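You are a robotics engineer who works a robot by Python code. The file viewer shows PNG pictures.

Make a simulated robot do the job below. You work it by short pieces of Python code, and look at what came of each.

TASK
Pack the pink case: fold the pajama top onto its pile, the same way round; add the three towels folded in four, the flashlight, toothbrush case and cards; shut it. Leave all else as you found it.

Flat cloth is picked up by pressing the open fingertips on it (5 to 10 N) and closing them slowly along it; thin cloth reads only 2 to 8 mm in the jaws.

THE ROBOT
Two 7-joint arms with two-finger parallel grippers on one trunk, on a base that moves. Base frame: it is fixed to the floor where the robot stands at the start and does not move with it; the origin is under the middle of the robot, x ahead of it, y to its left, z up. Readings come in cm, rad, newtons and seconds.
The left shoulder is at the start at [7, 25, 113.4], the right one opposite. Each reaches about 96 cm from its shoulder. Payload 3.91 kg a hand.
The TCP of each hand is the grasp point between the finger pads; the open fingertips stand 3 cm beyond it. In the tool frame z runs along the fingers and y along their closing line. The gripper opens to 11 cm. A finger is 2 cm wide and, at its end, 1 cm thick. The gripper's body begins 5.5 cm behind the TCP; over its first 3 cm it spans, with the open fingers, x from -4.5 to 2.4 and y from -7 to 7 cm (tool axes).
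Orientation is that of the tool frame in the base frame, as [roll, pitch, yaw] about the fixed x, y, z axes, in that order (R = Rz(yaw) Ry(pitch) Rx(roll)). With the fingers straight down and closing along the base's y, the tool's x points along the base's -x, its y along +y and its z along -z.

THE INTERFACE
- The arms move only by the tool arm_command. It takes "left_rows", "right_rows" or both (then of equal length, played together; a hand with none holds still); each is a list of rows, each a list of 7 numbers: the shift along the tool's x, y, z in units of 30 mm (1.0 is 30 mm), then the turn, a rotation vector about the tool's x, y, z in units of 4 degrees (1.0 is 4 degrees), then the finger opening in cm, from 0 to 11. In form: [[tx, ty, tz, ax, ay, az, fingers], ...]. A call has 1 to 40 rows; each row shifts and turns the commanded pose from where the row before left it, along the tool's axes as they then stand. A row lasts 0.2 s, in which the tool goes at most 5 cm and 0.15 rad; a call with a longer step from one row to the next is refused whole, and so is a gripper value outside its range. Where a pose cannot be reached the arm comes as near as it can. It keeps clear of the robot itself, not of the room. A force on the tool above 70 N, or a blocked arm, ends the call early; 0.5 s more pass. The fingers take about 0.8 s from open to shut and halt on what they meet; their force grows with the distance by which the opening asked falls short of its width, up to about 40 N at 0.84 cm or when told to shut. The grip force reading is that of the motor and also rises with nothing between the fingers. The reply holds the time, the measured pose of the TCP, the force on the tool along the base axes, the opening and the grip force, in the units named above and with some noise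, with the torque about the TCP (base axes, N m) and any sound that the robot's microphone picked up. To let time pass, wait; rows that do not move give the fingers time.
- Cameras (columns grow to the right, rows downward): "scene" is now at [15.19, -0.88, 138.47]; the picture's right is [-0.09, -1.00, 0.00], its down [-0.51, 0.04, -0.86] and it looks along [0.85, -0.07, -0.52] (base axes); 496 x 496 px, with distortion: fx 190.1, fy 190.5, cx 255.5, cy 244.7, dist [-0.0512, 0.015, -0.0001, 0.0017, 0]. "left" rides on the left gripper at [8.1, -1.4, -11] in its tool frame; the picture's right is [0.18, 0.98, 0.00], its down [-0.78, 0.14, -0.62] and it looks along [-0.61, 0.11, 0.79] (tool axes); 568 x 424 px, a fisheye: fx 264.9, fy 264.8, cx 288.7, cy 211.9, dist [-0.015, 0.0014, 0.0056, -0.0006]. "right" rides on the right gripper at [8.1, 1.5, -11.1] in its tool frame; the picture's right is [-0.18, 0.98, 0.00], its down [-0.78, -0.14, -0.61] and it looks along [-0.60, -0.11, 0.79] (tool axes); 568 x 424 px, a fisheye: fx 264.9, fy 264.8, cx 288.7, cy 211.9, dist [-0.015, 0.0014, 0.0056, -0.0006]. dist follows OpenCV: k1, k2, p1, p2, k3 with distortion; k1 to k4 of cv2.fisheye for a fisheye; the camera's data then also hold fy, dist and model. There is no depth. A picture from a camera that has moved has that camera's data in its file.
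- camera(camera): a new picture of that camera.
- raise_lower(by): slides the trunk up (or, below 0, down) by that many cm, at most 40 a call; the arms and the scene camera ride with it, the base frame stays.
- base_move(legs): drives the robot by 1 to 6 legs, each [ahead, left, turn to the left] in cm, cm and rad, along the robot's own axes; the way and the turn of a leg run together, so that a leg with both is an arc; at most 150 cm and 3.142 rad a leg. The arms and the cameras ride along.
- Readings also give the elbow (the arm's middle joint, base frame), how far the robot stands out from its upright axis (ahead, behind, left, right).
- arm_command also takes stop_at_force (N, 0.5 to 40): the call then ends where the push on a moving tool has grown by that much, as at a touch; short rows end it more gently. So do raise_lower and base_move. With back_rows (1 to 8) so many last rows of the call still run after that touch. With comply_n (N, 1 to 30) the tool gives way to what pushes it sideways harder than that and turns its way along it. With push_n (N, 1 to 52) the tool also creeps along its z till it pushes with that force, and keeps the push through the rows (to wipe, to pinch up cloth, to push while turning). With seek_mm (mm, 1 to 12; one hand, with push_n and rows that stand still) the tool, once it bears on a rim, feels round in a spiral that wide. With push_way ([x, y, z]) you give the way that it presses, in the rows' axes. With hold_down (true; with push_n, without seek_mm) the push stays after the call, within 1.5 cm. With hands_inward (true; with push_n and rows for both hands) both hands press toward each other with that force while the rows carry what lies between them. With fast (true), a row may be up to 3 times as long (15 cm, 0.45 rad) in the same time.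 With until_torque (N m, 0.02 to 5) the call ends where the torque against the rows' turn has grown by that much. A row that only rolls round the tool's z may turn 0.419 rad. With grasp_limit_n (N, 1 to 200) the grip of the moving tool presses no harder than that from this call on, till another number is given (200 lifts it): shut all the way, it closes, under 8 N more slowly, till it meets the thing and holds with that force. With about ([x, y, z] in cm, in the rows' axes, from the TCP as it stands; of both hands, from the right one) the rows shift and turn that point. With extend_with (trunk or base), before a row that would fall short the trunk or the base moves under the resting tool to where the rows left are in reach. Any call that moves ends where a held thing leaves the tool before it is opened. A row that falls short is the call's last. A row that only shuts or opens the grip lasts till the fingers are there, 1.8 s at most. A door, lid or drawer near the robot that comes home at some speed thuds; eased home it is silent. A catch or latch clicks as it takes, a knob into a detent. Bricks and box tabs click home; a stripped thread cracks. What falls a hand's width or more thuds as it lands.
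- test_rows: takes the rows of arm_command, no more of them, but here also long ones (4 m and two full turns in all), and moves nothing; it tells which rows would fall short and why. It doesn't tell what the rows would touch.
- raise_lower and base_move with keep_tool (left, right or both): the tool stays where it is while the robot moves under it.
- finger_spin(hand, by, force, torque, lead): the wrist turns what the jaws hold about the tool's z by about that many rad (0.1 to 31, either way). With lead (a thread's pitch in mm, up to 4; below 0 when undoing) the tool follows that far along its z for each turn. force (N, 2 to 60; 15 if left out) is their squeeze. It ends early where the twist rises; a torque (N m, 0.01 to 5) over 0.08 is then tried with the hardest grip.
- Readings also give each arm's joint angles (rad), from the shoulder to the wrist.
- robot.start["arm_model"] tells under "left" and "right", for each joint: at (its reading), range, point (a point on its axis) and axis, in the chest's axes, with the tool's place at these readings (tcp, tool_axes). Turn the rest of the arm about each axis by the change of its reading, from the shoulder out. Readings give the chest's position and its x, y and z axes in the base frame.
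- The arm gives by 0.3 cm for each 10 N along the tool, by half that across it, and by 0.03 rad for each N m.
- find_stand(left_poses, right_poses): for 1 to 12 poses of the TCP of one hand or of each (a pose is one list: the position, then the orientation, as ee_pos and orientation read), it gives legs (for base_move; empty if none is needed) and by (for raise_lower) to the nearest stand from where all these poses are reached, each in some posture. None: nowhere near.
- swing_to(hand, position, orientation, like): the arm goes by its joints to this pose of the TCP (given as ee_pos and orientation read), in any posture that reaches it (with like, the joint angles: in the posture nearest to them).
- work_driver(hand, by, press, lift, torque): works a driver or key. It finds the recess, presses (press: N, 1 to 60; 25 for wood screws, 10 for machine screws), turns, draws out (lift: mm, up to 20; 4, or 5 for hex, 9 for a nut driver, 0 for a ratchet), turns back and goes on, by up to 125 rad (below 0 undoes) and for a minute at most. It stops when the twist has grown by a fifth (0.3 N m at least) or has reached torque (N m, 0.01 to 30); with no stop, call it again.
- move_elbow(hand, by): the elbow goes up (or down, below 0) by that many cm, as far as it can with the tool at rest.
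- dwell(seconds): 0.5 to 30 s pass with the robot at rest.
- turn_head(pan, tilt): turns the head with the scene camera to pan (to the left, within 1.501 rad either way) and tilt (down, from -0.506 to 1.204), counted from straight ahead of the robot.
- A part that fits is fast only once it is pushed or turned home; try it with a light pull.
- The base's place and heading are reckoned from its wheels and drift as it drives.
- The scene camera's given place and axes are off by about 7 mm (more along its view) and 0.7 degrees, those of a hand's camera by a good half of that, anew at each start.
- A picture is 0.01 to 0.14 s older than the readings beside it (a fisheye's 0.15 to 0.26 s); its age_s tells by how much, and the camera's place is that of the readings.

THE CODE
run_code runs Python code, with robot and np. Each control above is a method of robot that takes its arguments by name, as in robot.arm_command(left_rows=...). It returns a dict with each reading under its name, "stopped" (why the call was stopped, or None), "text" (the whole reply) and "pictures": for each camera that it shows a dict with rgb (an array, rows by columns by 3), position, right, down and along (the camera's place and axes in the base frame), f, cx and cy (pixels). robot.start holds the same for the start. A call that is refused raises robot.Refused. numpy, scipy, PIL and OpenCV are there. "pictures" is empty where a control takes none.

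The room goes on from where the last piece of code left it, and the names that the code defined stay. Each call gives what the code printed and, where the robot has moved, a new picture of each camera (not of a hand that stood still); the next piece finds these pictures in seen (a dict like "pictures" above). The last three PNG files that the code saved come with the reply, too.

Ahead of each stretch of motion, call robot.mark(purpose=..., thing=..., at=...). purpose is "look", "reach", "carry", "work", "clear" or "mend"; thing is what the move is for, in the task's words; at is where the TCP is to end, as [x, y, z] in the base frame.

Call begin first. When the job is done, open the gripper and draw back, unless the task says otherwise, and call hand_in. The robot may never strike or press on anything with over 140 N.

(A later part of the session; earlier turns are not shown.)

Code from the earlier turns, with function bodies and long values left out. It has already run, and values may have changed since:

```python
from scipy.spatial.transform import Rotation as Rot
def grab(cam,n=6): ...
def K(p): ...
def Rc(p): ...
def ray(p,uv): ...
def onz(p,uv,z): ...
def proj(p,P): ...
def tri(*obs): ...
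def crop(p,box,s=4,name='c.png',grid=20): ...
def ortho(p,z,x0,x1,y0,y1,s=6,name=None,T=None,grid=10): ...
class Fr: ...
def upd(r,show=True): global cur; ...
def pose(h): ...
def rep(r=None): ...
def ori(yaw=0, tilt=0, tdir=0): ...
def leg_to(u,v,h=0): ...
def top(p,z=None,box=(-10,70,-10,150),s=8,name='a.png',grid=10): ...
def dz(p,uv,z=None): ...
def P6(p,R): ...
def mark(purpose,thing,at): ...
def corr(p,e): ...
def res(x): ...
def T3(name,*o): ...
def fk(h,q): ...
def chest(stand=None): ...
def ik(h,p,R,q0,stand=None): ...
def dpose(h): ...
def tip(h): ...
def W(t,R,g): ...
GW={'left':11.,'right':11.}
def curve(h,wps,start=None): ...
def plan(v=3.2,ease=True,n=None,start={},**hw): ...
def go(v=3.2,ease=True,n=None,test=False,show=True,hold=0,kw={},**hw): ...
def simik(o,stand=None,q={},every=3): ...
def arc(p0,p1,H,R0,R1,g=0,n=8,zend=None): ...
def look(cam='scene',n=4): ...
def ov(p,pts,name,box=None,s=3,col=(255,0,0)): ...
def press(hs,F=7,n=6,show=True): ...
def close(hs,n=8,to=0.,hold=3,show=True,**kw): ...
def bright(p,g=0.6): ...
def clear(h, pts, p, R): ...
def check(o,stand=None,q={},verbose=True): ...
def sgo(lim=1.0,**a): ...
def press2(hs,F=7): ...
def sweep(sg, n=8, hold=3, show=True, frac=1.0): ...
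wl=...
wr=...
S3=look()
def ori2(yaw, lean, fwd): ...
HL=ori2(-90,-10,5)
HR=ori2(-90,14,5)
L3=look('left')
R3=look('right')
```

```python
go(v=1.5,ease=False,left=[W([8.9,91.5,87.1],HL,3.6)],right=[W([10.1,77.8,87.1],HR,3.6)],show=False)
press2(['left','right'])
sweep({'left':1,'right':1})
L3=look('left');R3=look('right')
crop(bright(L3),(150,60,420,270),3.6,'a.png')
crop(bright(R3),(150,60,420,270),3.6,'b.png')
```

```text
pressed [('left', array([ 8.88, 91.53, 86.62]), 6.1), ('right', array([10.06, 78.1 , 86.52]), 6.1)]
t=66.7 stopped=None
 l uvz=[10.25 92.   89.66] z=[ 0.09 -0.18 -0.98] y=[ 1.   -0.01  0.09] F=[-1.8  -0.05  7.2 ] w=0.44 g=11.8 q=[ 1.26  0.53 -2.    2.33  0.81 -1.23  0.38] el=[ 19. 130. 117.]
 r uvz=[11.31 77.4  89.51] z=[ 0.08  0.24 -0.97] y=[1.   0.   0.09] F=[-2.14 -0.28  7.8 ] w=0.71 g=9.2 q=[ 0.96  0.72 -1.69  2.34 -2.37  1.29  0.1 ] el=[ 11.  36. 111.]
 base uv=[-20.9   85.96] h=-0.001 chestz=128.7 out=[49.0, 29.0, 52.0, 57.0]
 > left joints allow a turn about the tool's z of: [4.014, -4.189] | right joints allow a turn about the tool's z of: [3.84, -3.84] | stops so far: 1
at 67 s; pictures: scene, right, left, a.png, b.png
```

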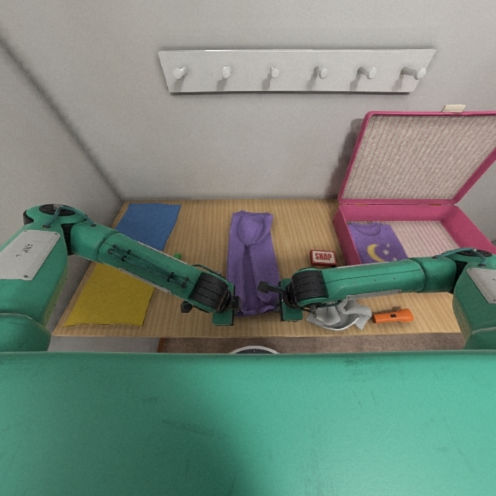

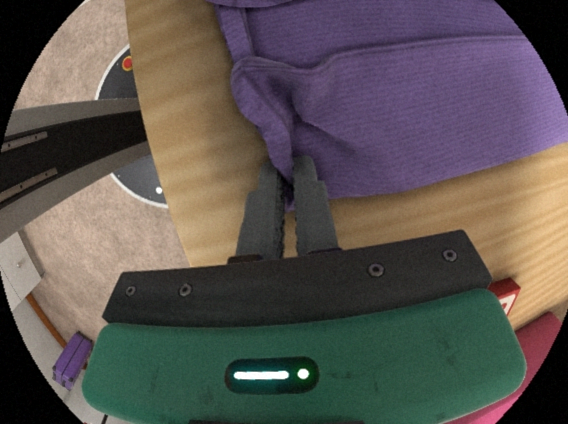

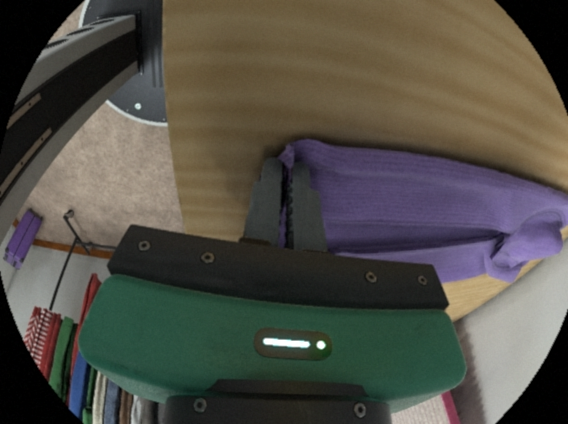

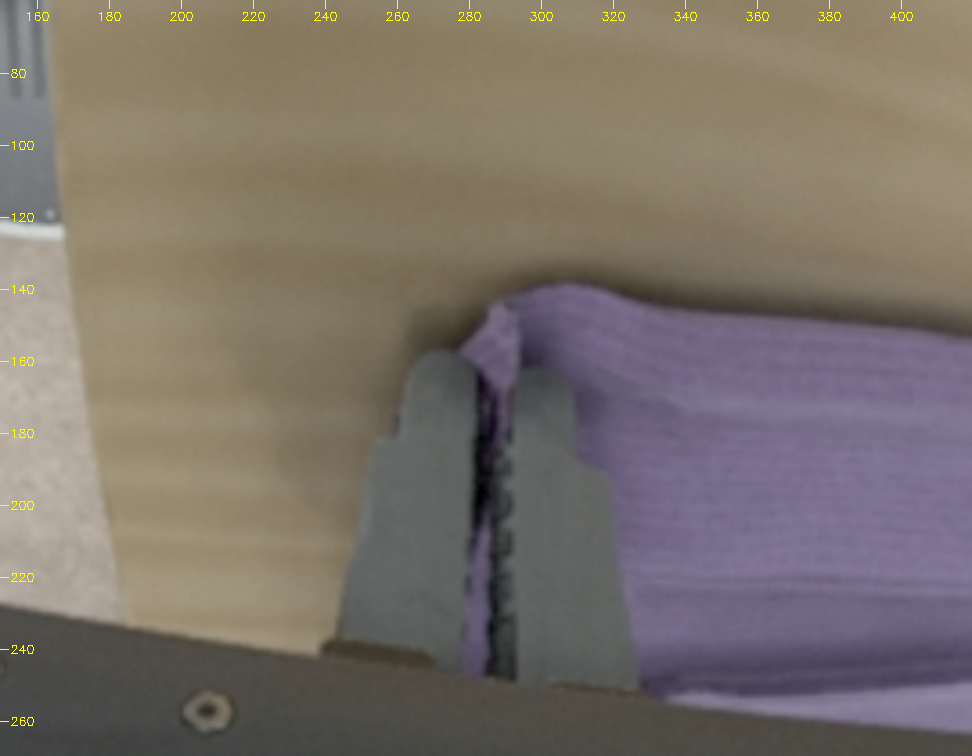

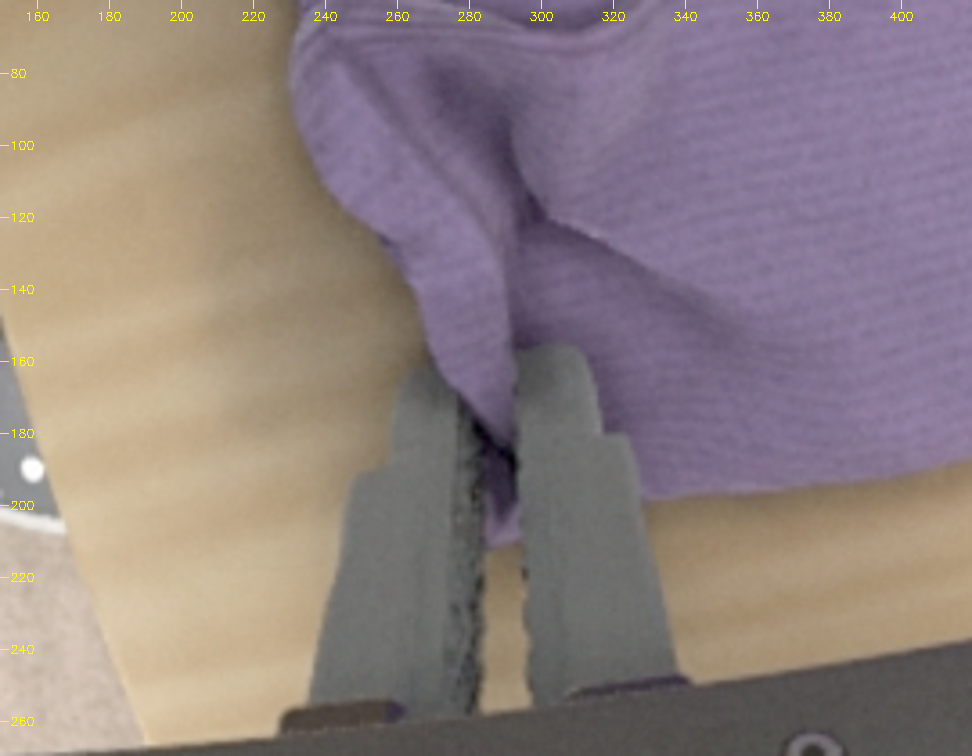

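```python
mark('work','pajama top',[42,92.5,92])
def HLf(f): return ori2(-90,-10,f)
def HRf(f): return ori2(-90,14,f)
wl=[W([11.8,91.7,92],HLf(3),0),W([14,92,101],HLf(0),0),W([16.5,92.2,107],HLf(-3),0),W([24,92.2,105.5],HLf(-10),0)]
wr=[W([12.6,78.2,92],HRf(3),0),W([14.3,78.5,101],HRf(0),0),W([16.5,78.7,107],HRf(-3),0),W([24,78.7,105.5],HRf(-10),0)]
sgo(v=2.4,left=wl,right=wr)
S3=look(); L3=look('left');R3=look('right')
_=top(bright(S3),box=(0,65,65,110),s=13,name='a.png',grid=5)
_=top(bright(L3),box=(0,65,65,110),s=13,name='b.png',grid=5)
_=top(bright(R3),box=(0,65,65,110),s=13,name='c.png',grid=5)
```

```text
left {'desk': (7.6, 0)} ikerr 0.0 end q [ 1.59  0.61 -1.64  2.01  1.76 -1.37 -0.18] el [ 20. 132. 129.]
right {'desk': (6.8, 0)} ikerr 0.0 end q [ 1.32  0.65 -1.34  2.03 -1.49  1.52 -0.19] el [ 18.  38. 121.]
arm gap 14.6 at 0
t=70.2 stopped=None
 l uvz=[ 24.57  92.72 108.05] z=[-0.17 -0.17 -0.97] y=[ 0.98  0.   -0.17] F=[ 0.01 -0.32 -0.3 ] w=0.41 g=10.7 q=[ 1.6   0.61 -1.66  2.03  1.76 -1.36 -0.16] el=[ 20. 132. 129.]
 r uvz=[ 24.69  77.95 108.07] z=[-0.17  0.24 -0.96] y=[ 0.99 -0.   -0.17] F=[ 0.13 -0.06 -0.2 ] w=0.64 g=6.6 q=[ 1.32  0.65 -1.33  2.05 -1.51  1.52 -0.18] el=[ 18.  38. 121.]
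 base uv=[-20.9   85.96] h=-0.001 chestz=128.6 out=[54.0, 29.0, 53.0, 55.0]
 > left joints allow a turn about the tool's z of: [2.793, -3.665] | right joints allow a turn about the tool's z of: [3.142, -2.793] | stops so far: 1
at 71 s; pictures: scene, right, left, a.png, b.png, c.png
```

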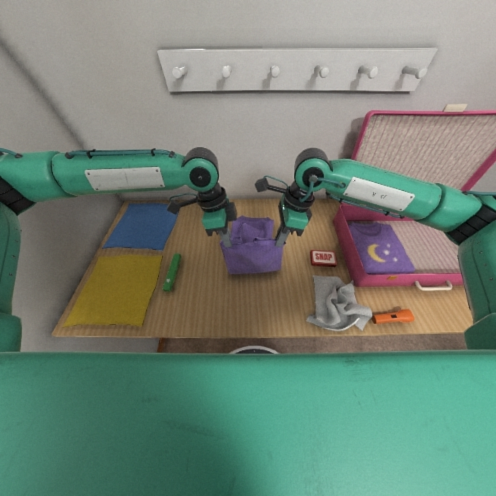

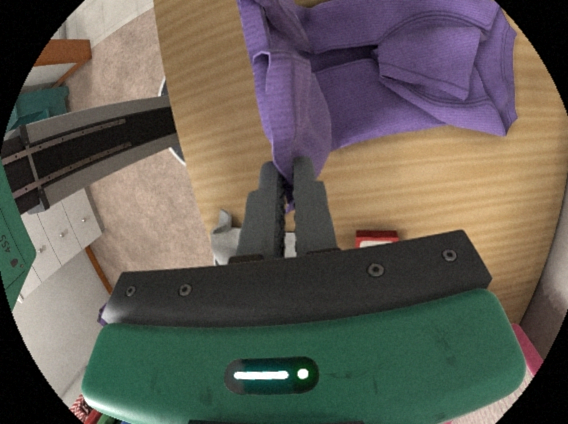

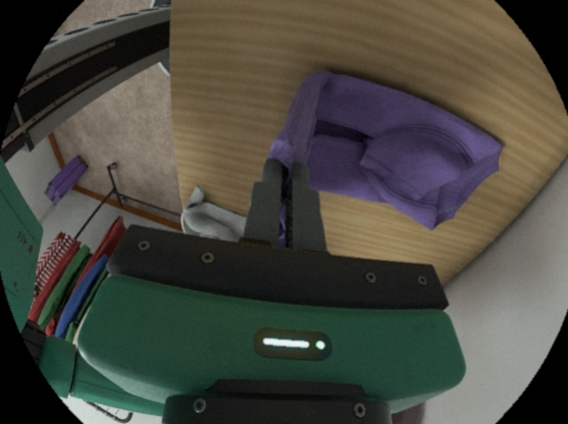

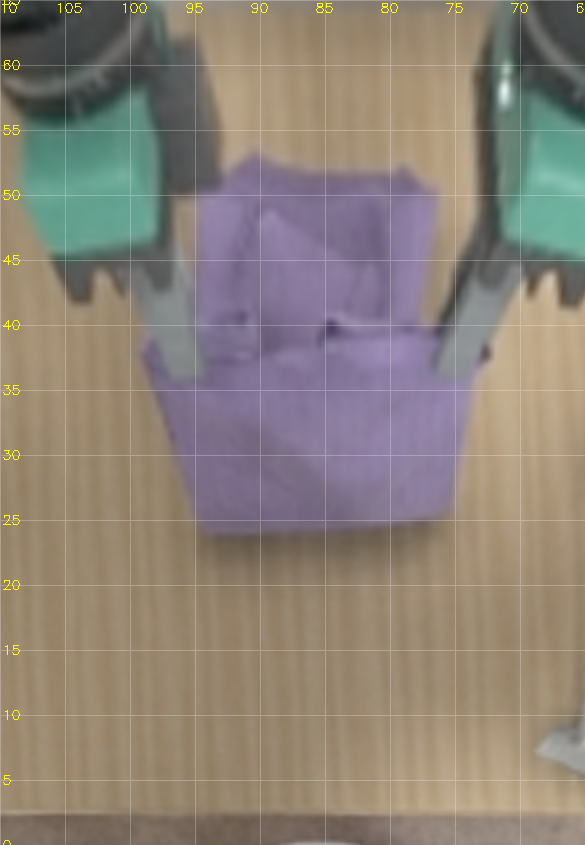

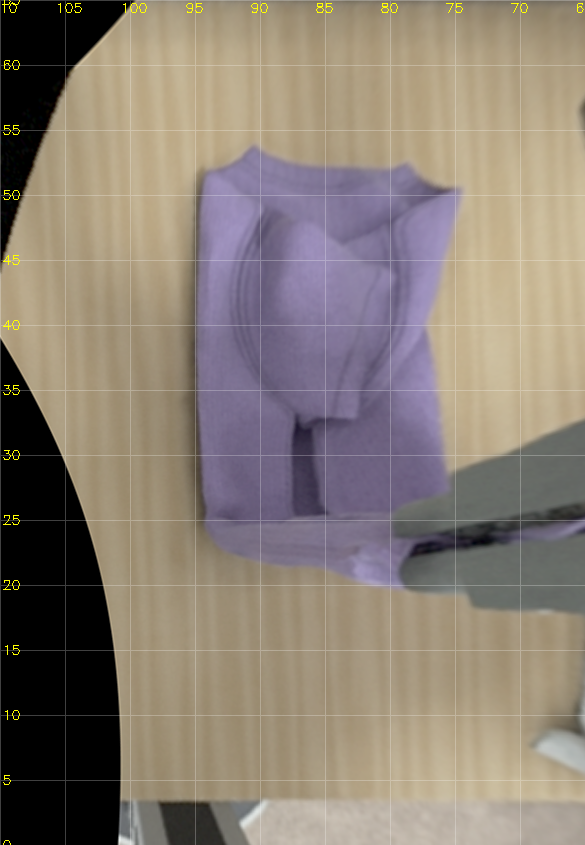

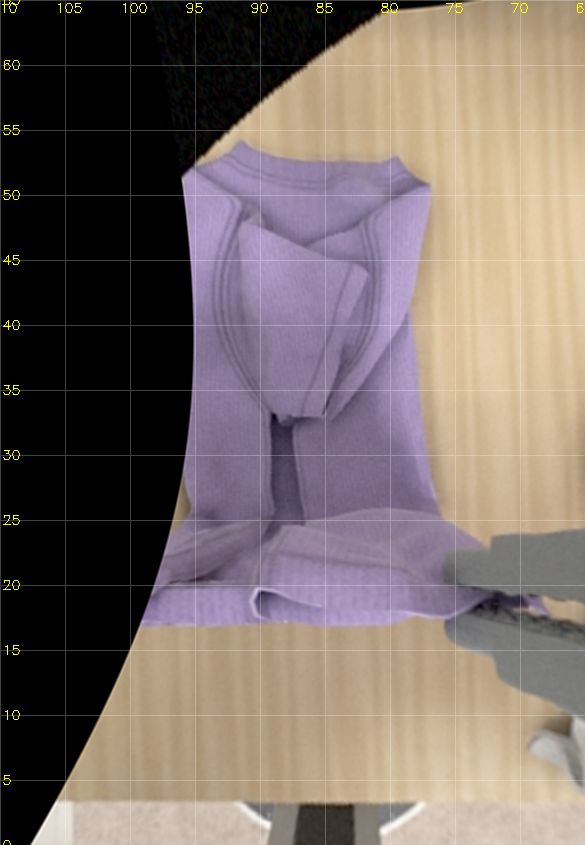

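```python
pth=[(31,105.3,-13),(37,103.3,-16),(42.3,99.5,-18),(46,95,-20),(47.4,90.6,-21)]
sgo(v=2.4,left=[W([u+.2,92.3,z],HLf(f),0) for u,z,f in pth],right=[W([u-.1,78.8,z],HRf(f),0) for u,z,f in pth])
S3=look(); L3=look('left');R3=look('right')
_=top(bright(S3),box=(15,65,65,110),s=16,name='a.png',grid=5)
crop(bright(L3),(60,40,420,270),3,'b.png')
crop(bright(R3),(60,0,420,270),3,'c.png')
```

```text
left {'bwall': (2.6, 15)} ikerr 0.0 end q [ 1.36  0.15 -1.67  0.74  1.88 -1.53 -0.98] el [ 25. 115. 120.]
right {'bwall': (3.0, 15)} ikerr 0.0 end q [ 1.25  0.2  -1.4   0.8  -1.46  1.59 -0.96] el [ 24.  55. 116.]
arm gap 14.7 at 3
t=75.3 stopped=None
 l uvz=[48.71 92.77 93.33] z=[-0.35 -0.18 -0.92] y=[ 0.93 -0.   -0.36] F=[-0.08 -0.35  0.  ] w=0.41 g=11.4 q=[ 1.36  0.17 -1.67  0.79  1.87 -1.52 -0.96] el=[ 25. 116. 120.]
 r uvz=[48.37 78.01 93.3 ] z=[-0.35  0.24 -0.91] y=[ 0.93 -0.   -0.36] F=[-0.26  0.12 -0.1 ] w=0.62 g=6.0 q=[ 1.25  0.22 -1.41  0.84 -1.45  1.58 -0.94] el=[ 23.  54. 117.]
 base uv=[-20.9   85.96] h=-0.001 chestz=128.6 out=[83.0, 29.0, 38.0, 40.0]
 > left joints allow a turn about the tool's z of: [1.92, -4.014] | right joints allow a turn about the tool's z of: [4.014, -1.92] | stops so far: 1
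at 78 s; pictures: scene, right, left, a.png, b.png, c.png
```

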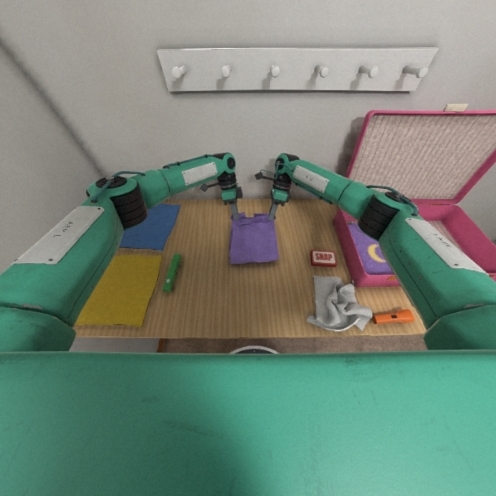

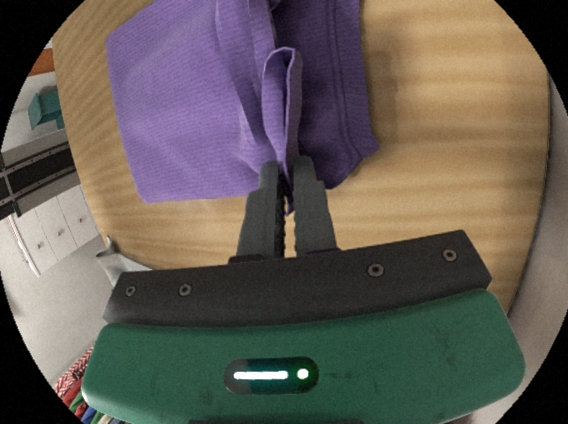

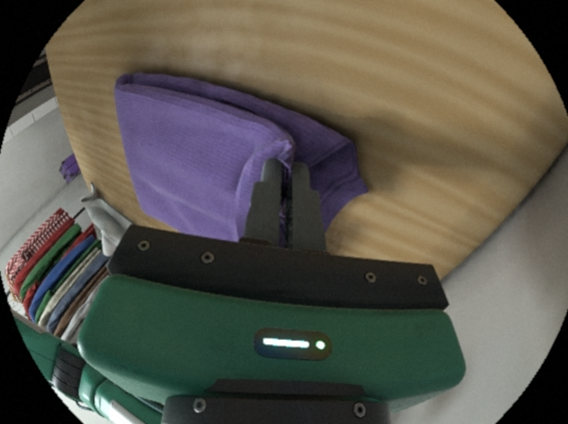

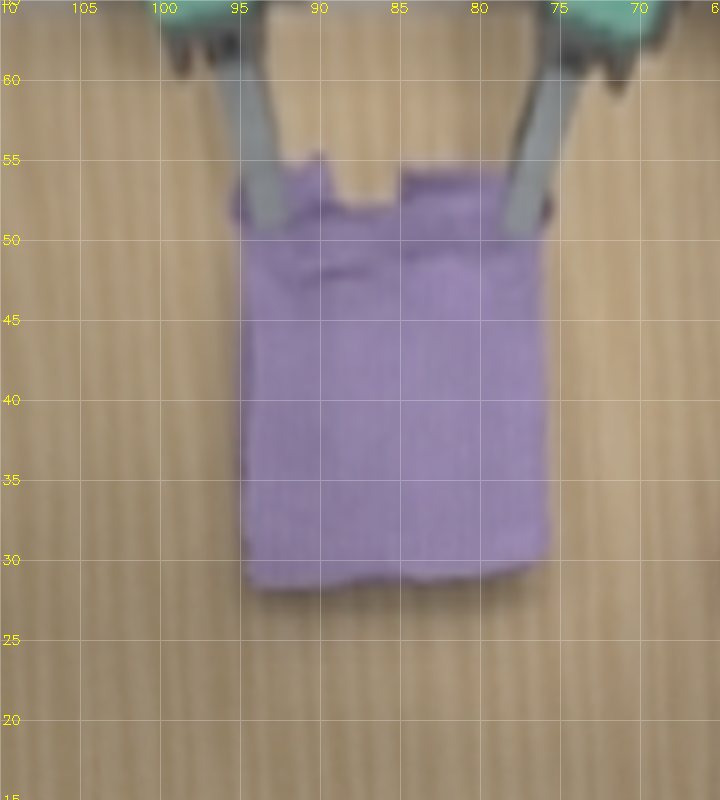

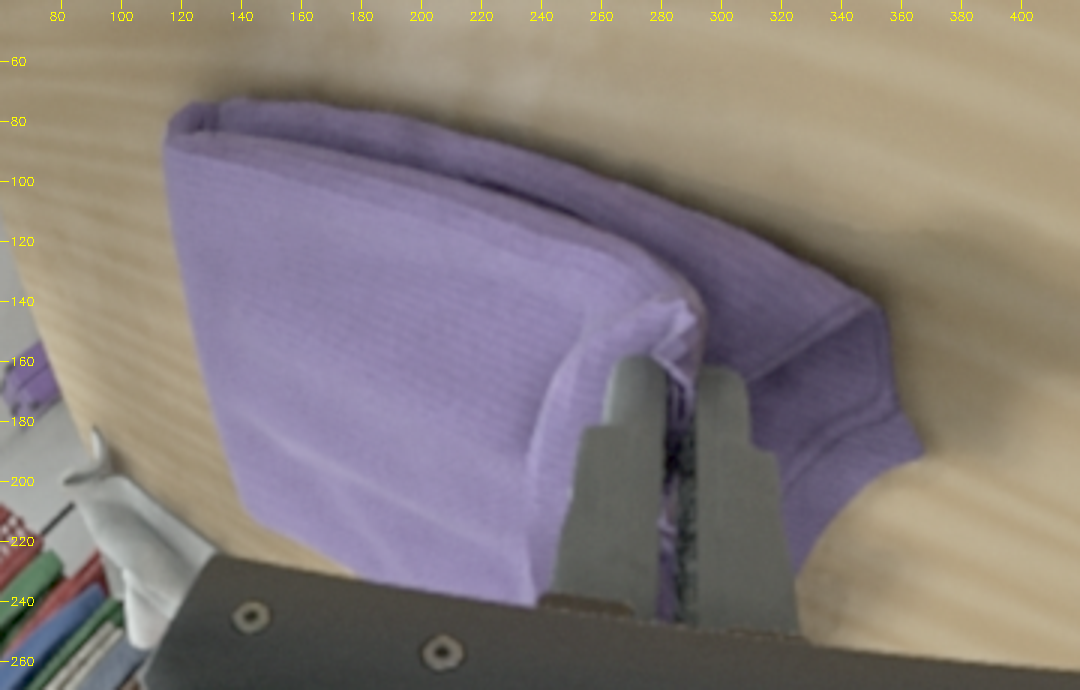

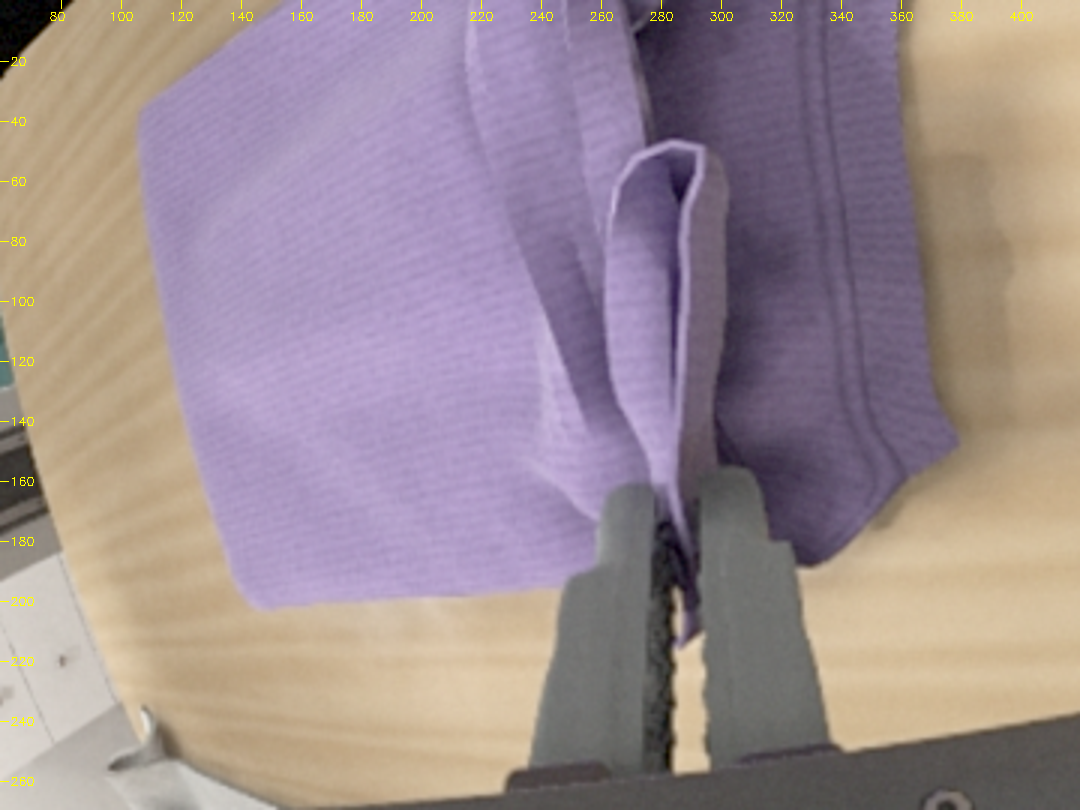

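```python
mark('clear','pajama top',[36,105,108])
close(['left','right'],n=2,to=2.6,hold=1,show=False)
pth=[(48.6,89.5,-17),(51.3,88.6,-10),(53.5,88.4,-4),(54,92,0)]
wl=[W([u+.2,92.3,z],HLf(f),2.6) for u,z,f in pth]+[W([46,98,100],HLf(3),3),W([36,104,103],HLf(3),3)]
wr=[W([u-.1,78.8,z],HRf(f),2.6) for u,z,f in pth]+[W([46,77,100],ori2(-90,8,3),3),W([34,76,102],ori2(-90,4,3),4)]
sgo(v=2.6,left=wl,right=wr)
S3=look(); L3=look('left');R3=look('right')
_=top(bright(S3),box=(15,65,65,110),s=16,name='a.png',grid=5)
_=top(bright(L3),box=(15,65,65,110),s=16,name='b.png',grid=5)
_=top(bright(R3),box=(15,65,65,110),s=16,name='c.png',grid=5)
```

```text
left {'lwall': (4.8, 17), 'bwall': (1.9, 5)} ikerr 0.0 end q [ 1.62  0.82 -1.73  1.87  1.6  -1.26 -0.53] el [ 15. 139. 130.]
right {'bwall': (2.2, 5), 'desk': (7.8, 2)} ikerr 0.0 end q [ 1.41  0.6  -1.49  1.87 -1.73  1.51 -0.31] el [ 20.  40. 123.]
arm gap 14.7 at 0
t=88.7 stopped=None
 l uvz=[ 35.82 104.67 106.06] z=[ 0.05 -0.17 -0.98] y=[1.   0.   0.05] F=[ 0.04 -0.09  0.1 ] w=2.92 g=0.0 q=[ 1.64  0.82 -1.75  1.88  1.61 -1.25 -0.53] el=[ 15. 139. 130.]
 r uvz=[ 33.81  75.83 105.  ] z=[ 0.05  0.07 -1.  ] y=[1.   0.   0.05] F=[ 0.04 -0.09 -0.1 ] w=3.93 g=0.0 q=[ 1.41  0.6  -1.5   1.88 -1.73  1.51 -0.3 ] el=[ 19.  40. 124.]
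 base uv=[-20.9   85.96] h=-0.001 chestz=128.7 out=[62.0, 29.0, 61.0, 53.0]
 > left joints allow a turn about the tool's z of: [2.443, -3.491] | right joints allow a turn about the tool's z of: [3.316, -2.618] | stops so far: 1
at 89 s; pictures: scene, right, left, a.png, b.png, c.png
```

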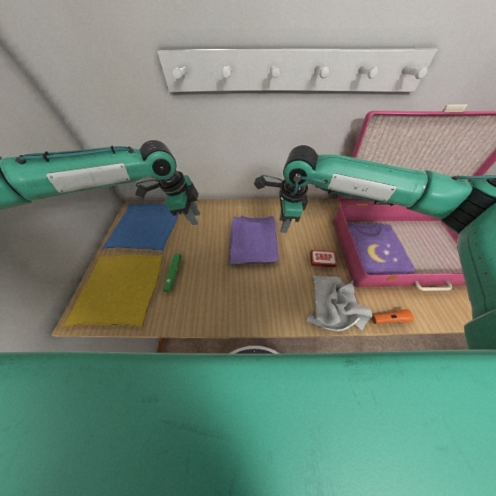

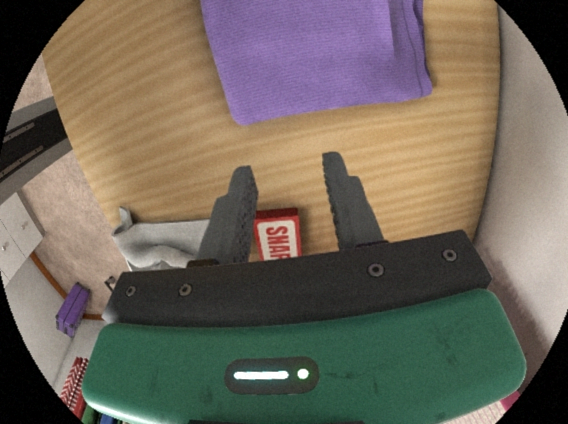

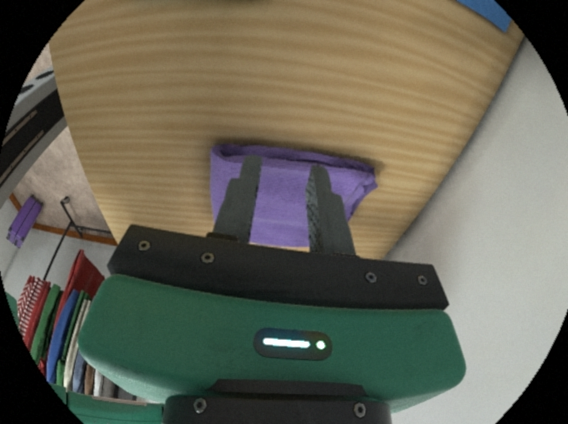

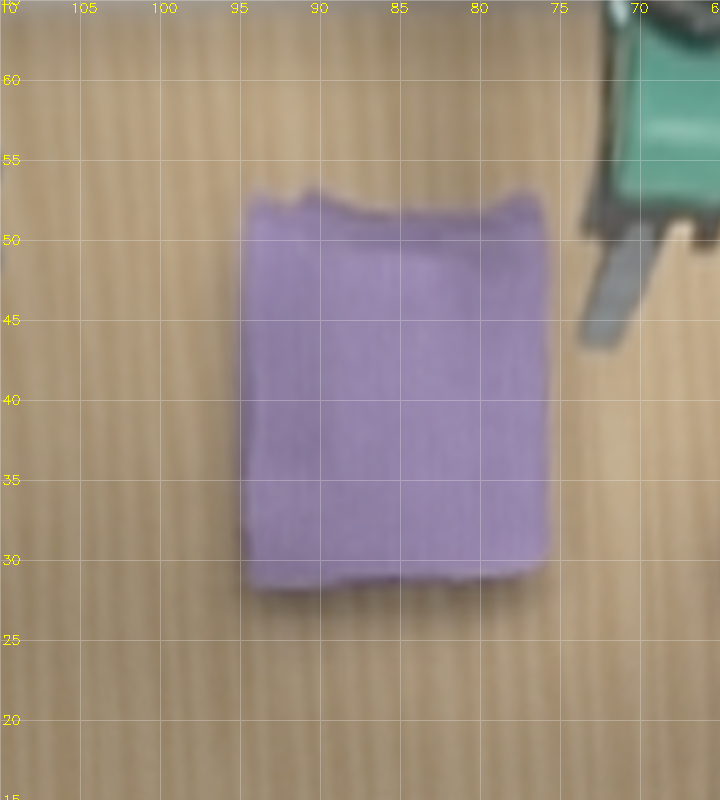

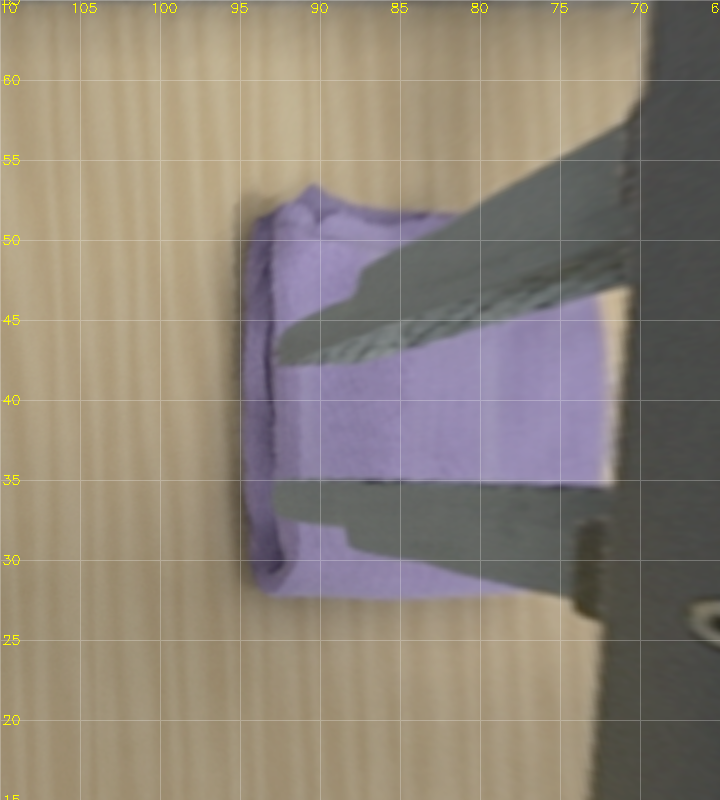

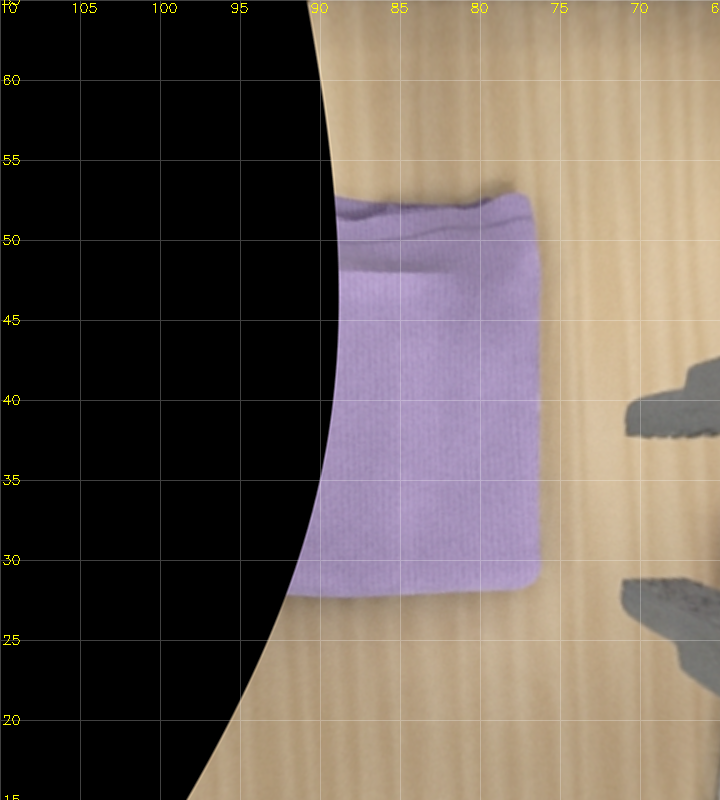

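```python
G0=ori2(-90,0,6)
def G(yaw,f): return Rot.from_euler('y',-f,degrees=True).as_matrix()@ori(yaw)
wr=[W([30.5,83,96],G0,4.6),W([29.6,85.5,90],G0,4.6),W([29.6,85.5,87.2],G0,4.6),W([31.5,85.5,87.2],G0,0),
    W([35,85.5,96],G(-90,3),0),W([39,85,107],G(-90,0),0),W([39,80,116],G(-120,0),0),W([37,68,120.5],G(-180,0),0),W([37,52,121],G(-240,8),0),W([40,38,120],G(-270,20),0),
    W([44,37.4,114],G(-270,25),0),W([34,37.4,103],G(-270,25),0),W([24,37.4,92.5],G(-270,20),0)]
o=plan(right=wr); _=check(o); _=simik(o,every=4)
```

```text
right {'rim': (6.3, 54)} ikerr 0.0 end q [ 1.17  1.59 -1.64  2.11 -2.06  0.88  2.26] el [-13.  21. 128.]
arm gap 19.3 at 11
r 0 [ 34.  76. 105.] [ 1.41  0.6  -1.5   1.87 -1.73  1.51 -0.32] e=0.0 el [ 20.  40. 123.]
r 4 [30. 83. 99.] [ 1.35  0.42 -1.59  1.88 -1.9   1.51 -0.11] e=0.0 el [ 22.  46. 120.]
r 8 [32. 86. 90.] [ 1.24  0.33 -1.67  1.7  -2.01  1.39 -0.14] e=0.0 el [ 22.  50. 116.]
r 12 [ 37.  85. 103.] [ 1.41  0.32 -1.53  1.61 -1.76  1.56 -0.28] e=0.0 el [ 24.  50. 123.]
r 16 [ 39.  84. 114.] [ 1.54  0.32 -1.43  1.54 -1.61  1.7  -0.18] e=0.0 el [ 25.  50. 128.]
r 20 [ 39.  79. 119.] [ 1.61  0.41 -1.37  1.58 -1.53  1.78  0.2 ] e=0.0 el [ 23.  47. 131.]
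r 24 [ 38.  75. 122.] [ 1.64  0.52 -1.35  1.65 -1.49  1.82  0.59] e=0.0 el [ 22.  43. 132.]
r 28 [ 37.  70. 123.] [ 1.67  0.63 -1.35  1.71 -1.45  1.84  0.97] e=0.0 el [ 19.  39. 132.]
r 32 [ 37.  64. 124.] [ 1.67  0.76 -1.34  1.76 -1.46  1.82  1.3 ] e=0.0 el [ 16.  35. 132.]
r 36 [ 37.  58. 124.] [ 1.68  0.91 -1.34  1.8  -1.5   1.79  1.61] e=0.0 el [ 12.  31. 132.]
r 40 [ 37.  50. 124.] [ 1.67  1.07 -1.33  1.81 -1.55  1.75  1.86] e=0.0 el [  7.  27. 131.]
r 44 [ 39.  39. 123.] [ 1.63  1.25 -1.32  1.73 -1.65  1.58  1.98] e=0.0 el [  0.  24. 130.]
r 48 [ 42.  37. 114.] [ 1.47  1.27 -1.38  1.72 -1.78  1.27  2.04] e=0.0 el [ -0.  23. 128.]
r 52 [ 32.  37. 105.] [ 1.32  1.49 -1.49  1.99 -1.9   1.06  2.16] e=0.0 el [ -9.  21. 128.]
r 56 [24. 37. 96.] [ 1.18  1.59 -1.62  2.1  -2.04  0.9   2.25] e=0.0 el [-13.  21. 128.]
r 57 [23. 37. 95.] [ 1.17  1.59 -1.64  2.11 -2.06  0.88  2.26] e=0.0 el [-13.  21. 128.]
at 89 s; pictures: none, as the robot has not moved
```

```python
mark('reach','pajama top',[29.6,85.5,90])
sgo(right=[W([30.5,83,97],G0,4.6),W([29.6,85.5,91],G0,4.6)],left=[W([39,108,104],HLf(3),3),W([41,111,105],HLf(3),3)])
R3=look('right')
_=top(bright(R3),87.5,box=(15,50,70,100),s=22,name='c.png',grid=5)
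```

```text
left {'lwall': (3.2, 8)} ikerr 0.0 end q [ 1.65  0.87 -1.73  1.69  1.69 -1.3  -0.77] el [ 13. 140. 130.]
right {} ikerr 0.0 end q [ 1.28  0.35 -1.65  1.81 -1.99  1.45 -0.07] el [ 22.  49. 117.]
arm gap 27.1 at 4
t=91.5 stopped=None
 l uvz=[ 40.87 111.43 107.91] z=[ 0.05 -0.17 -0.98] y=[1.   0.   0.05] F=[-0.09 -0.04 -0.1 ] w=2.92 g=0.0 q=[ 1.64  0.88 -1.71  1.7   1.68 -1.32 -0.76] el=[ 13. 140. 130.]
 r uvz=[29.33 85.52 93.92] z=[ 0.1  -0.   -0.99] y=[ 0.99 -0.    0.1 ] F=[ 0.14 -0.37  0.  ] w=4.53 g=0.0 q=[ 1.27  0.35 -1.65  1.82 -2.    1.46 -0.06] el=[ 22.  49. 117.]
 base uv=[-20.9   85.96] h=-0.001 chestz=128.7 out=[67.0, 29.0, 62.0, 43.0]
 > left joints allow a turn about the tool's z of: [2.094, -3.84] | right joints allow a turn about the tool's z of: [3.491, -2.967] | stops so far: 1
at 91 s; pictures: scene, right, left, c.png
```

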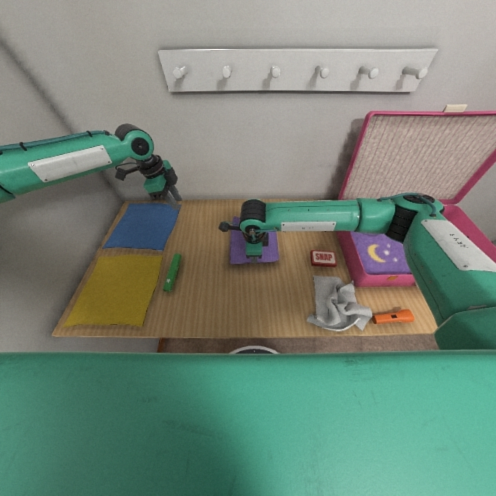

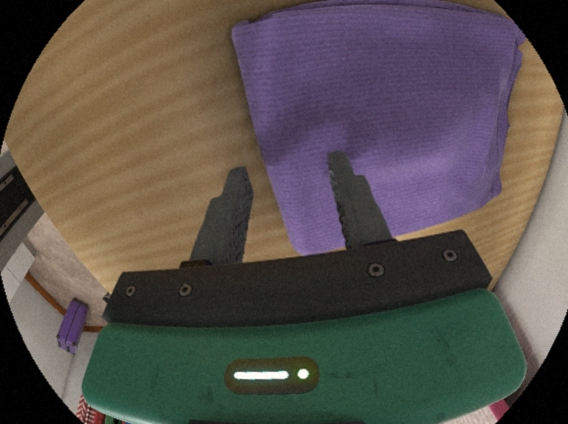

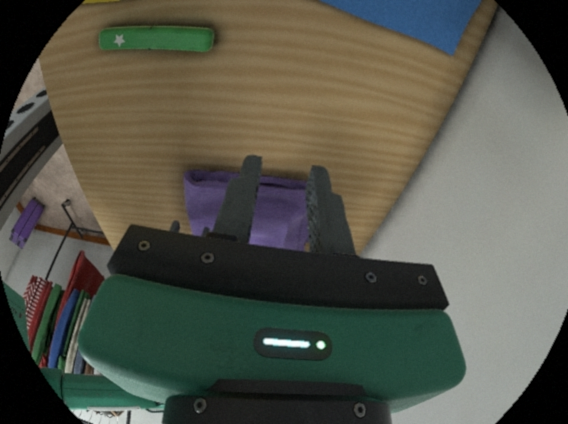

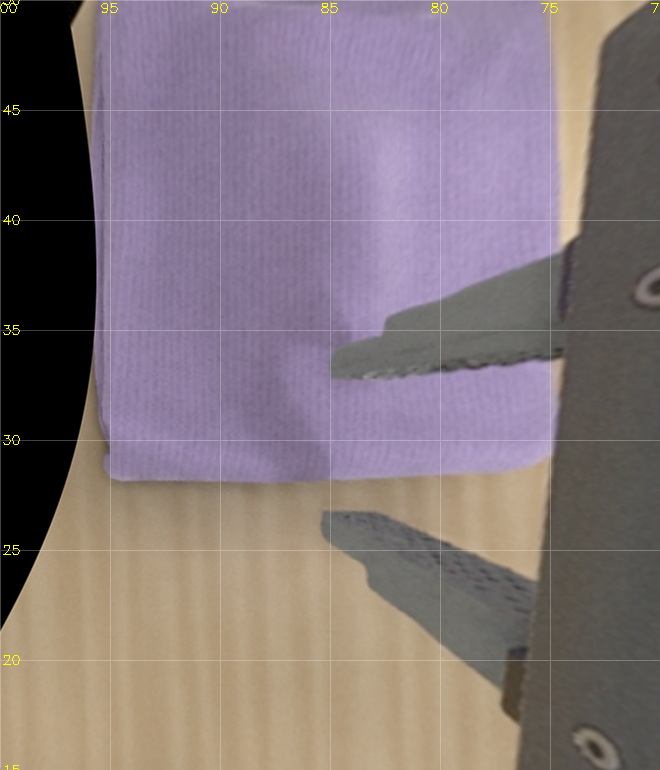

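```python
go(v=1.5,ease=False,right=[W([30.0,85.8,87.5],G0,4.6)],show=False)
press2(['right'])
def sweep(sg,n=8,hold=3,show=True,frac=1.,end=.3,level=True):
    rows={}
    for h,s in sg.items():
        w=GW[h]; R=dpose(h)[1]; y=R[:,1].copy()
        if level: y[2]=0; y/=np.linalg.norm(y)
        t=R.T@(y*s*frac*(w-end)/2/n)/3
        rows[h+'_rows']=[[*map(float,t),0,0,0,float(g)] for g in np.linspace(w,0,n+1)[1:]]+[[0]*7]*hold
        GW[h]=0.
    return upd(robot.arm_command(**rows),show)
sweep({'right':1},n=9,end=.9,level=False)
R3=look('right');L3=look('left')
crop(bright(R3),(150,0,540,270),3,'b.png')
crop(bright(L3),(150,130,380,270),4,'c.png')
```

```text
pressed [('right', array([30.  , 85.71, 86.81]), 7.0)]
t=97.3 stopped=None
 l uvz=[ 40.86 111.4  107.91] z=[ 0.05 -0.17 -0.98] y=[1.   0.   0.05] F=[0.  0.  0.2] w=2.92 g=0.1 q=[ 1.64  0.87 -1.71  1.7   1.68 -1.32 -0.76] el=[ 13. 140. 130.]
 r uvz=[31.44 85.78 89.95] z=[ 0.1  -0.   -0.99] y=[0.99 0.   0.1 ] F=[-2.26  0.31  6.6 ] w=0.78 g=16.8 q=[ 1.23  0.33 -1.68  1.71 -2.03  1.4  -0.13] el=[ 22.  50. 116.]
 base uv=[-20.9   85.96] h=-0.001 chestz=128.7 out=[67.0, 29.0, 62.0, 42.0]
 > right joints allow a turn about the tool's z of: [3.665, -2.967] | stops so far: 1
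at 97 s; pictures: scene, right, b.png, c.png
```

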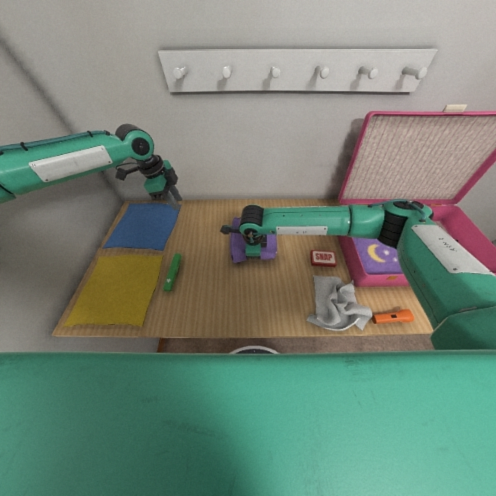

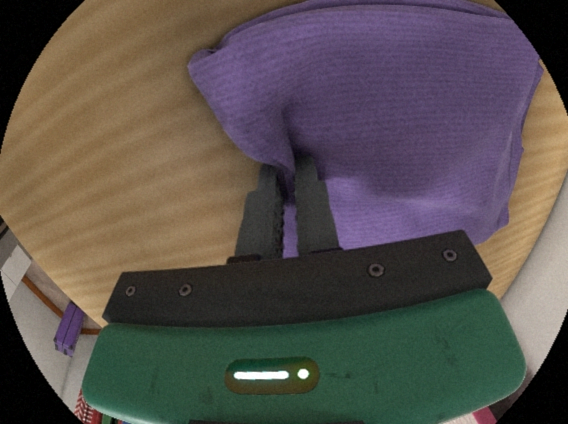

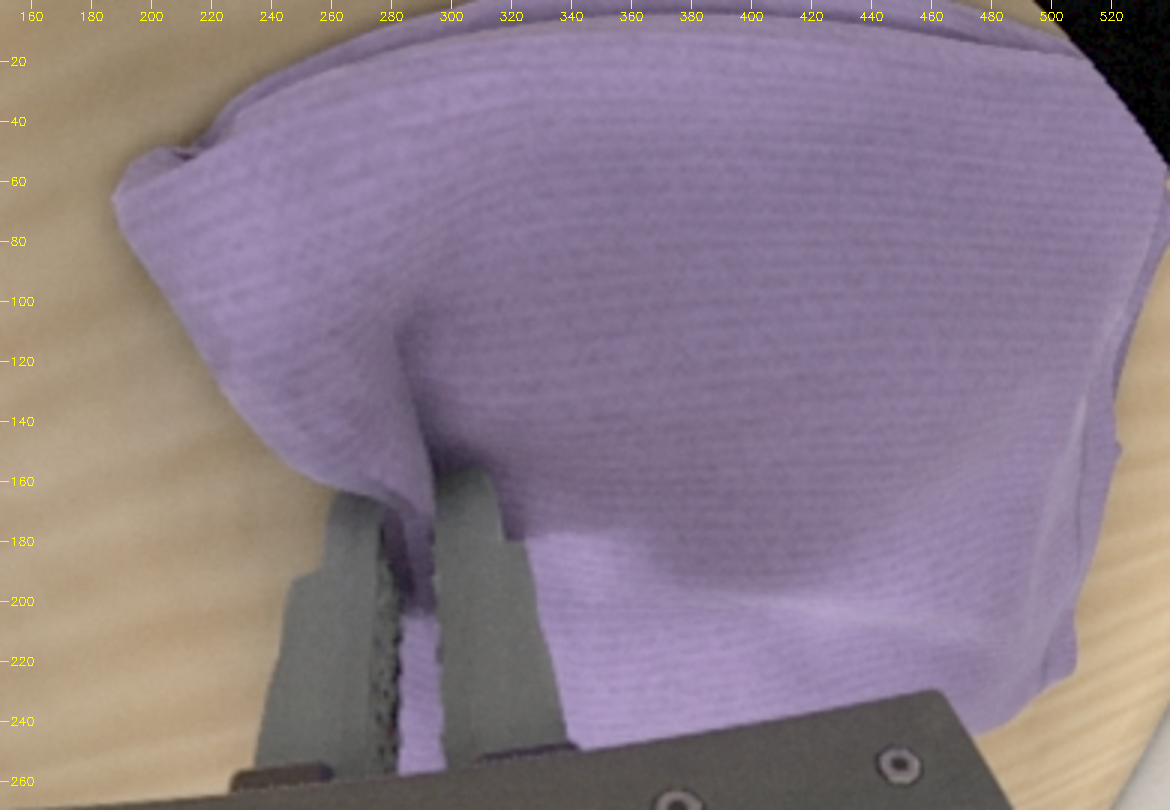

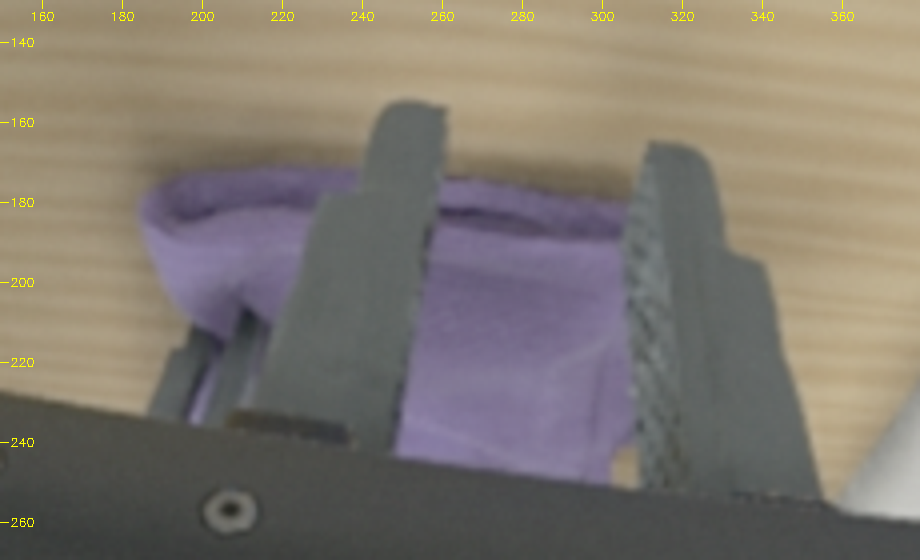

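```python
mark('carry','pajama top',[23,37.4,95.5])
sgo(v=2.2,right=[W([33,85.8,92],G(-90,5),0),W([38,85.8,100],G(-90,2),0),W([43,85.5,107.5],G(-90,-3),0),W([43,84,114],G(-90,0),0)])
S3=look();R3=look('right');L3=look('left')
crop(bright(S3),(190,130,340,280),6,'a.png')
crop(bright(L3),(100,100,420,290),3.5,'c.png')
```

```text
right {} ikerr 0.0 end q [ 1.59  0.27 -1.4   1.38 -1.59  1.74 -0.46] el [ 25.  52. 130.]
arm gap 25.7 at 9
t=101.0 stopped=None
 l uvz=[ 40.91 111.41 107.88] z=[ 0.05 -0.17 -0.98] y=[1.   0.   0.05] F=[-0.15 -0.16  0.1 ] w=2.92 g=0.1 q=[ 1.64  0.88 -1.71  1.7   1.68 -1.32 -0.76] el=[ 13. 140. 130.]
 r uvz=[ 43.04  83.78 116.78] z=[ 0.  0. -1.] y=[ 1. -0.  0.] F=[ 0.04 -0.09 -0.8 ] w=0.76 g=16.4 q=[ 1.59  0.28 -1.41  1.4  -1.58  1.74 -0.45] el=[ 25.  52. 130.]
 base uv=[-20.9   85.96] h=-0.001 chestz=128.7 out=[70.0, 29.0, 62.0, 42.0]
 > right joints allow a turn about the tool's z of: [3.491, -2.443] | stops so far: 1
at 102 s; pictures: scene, right, a.png, c.png
```

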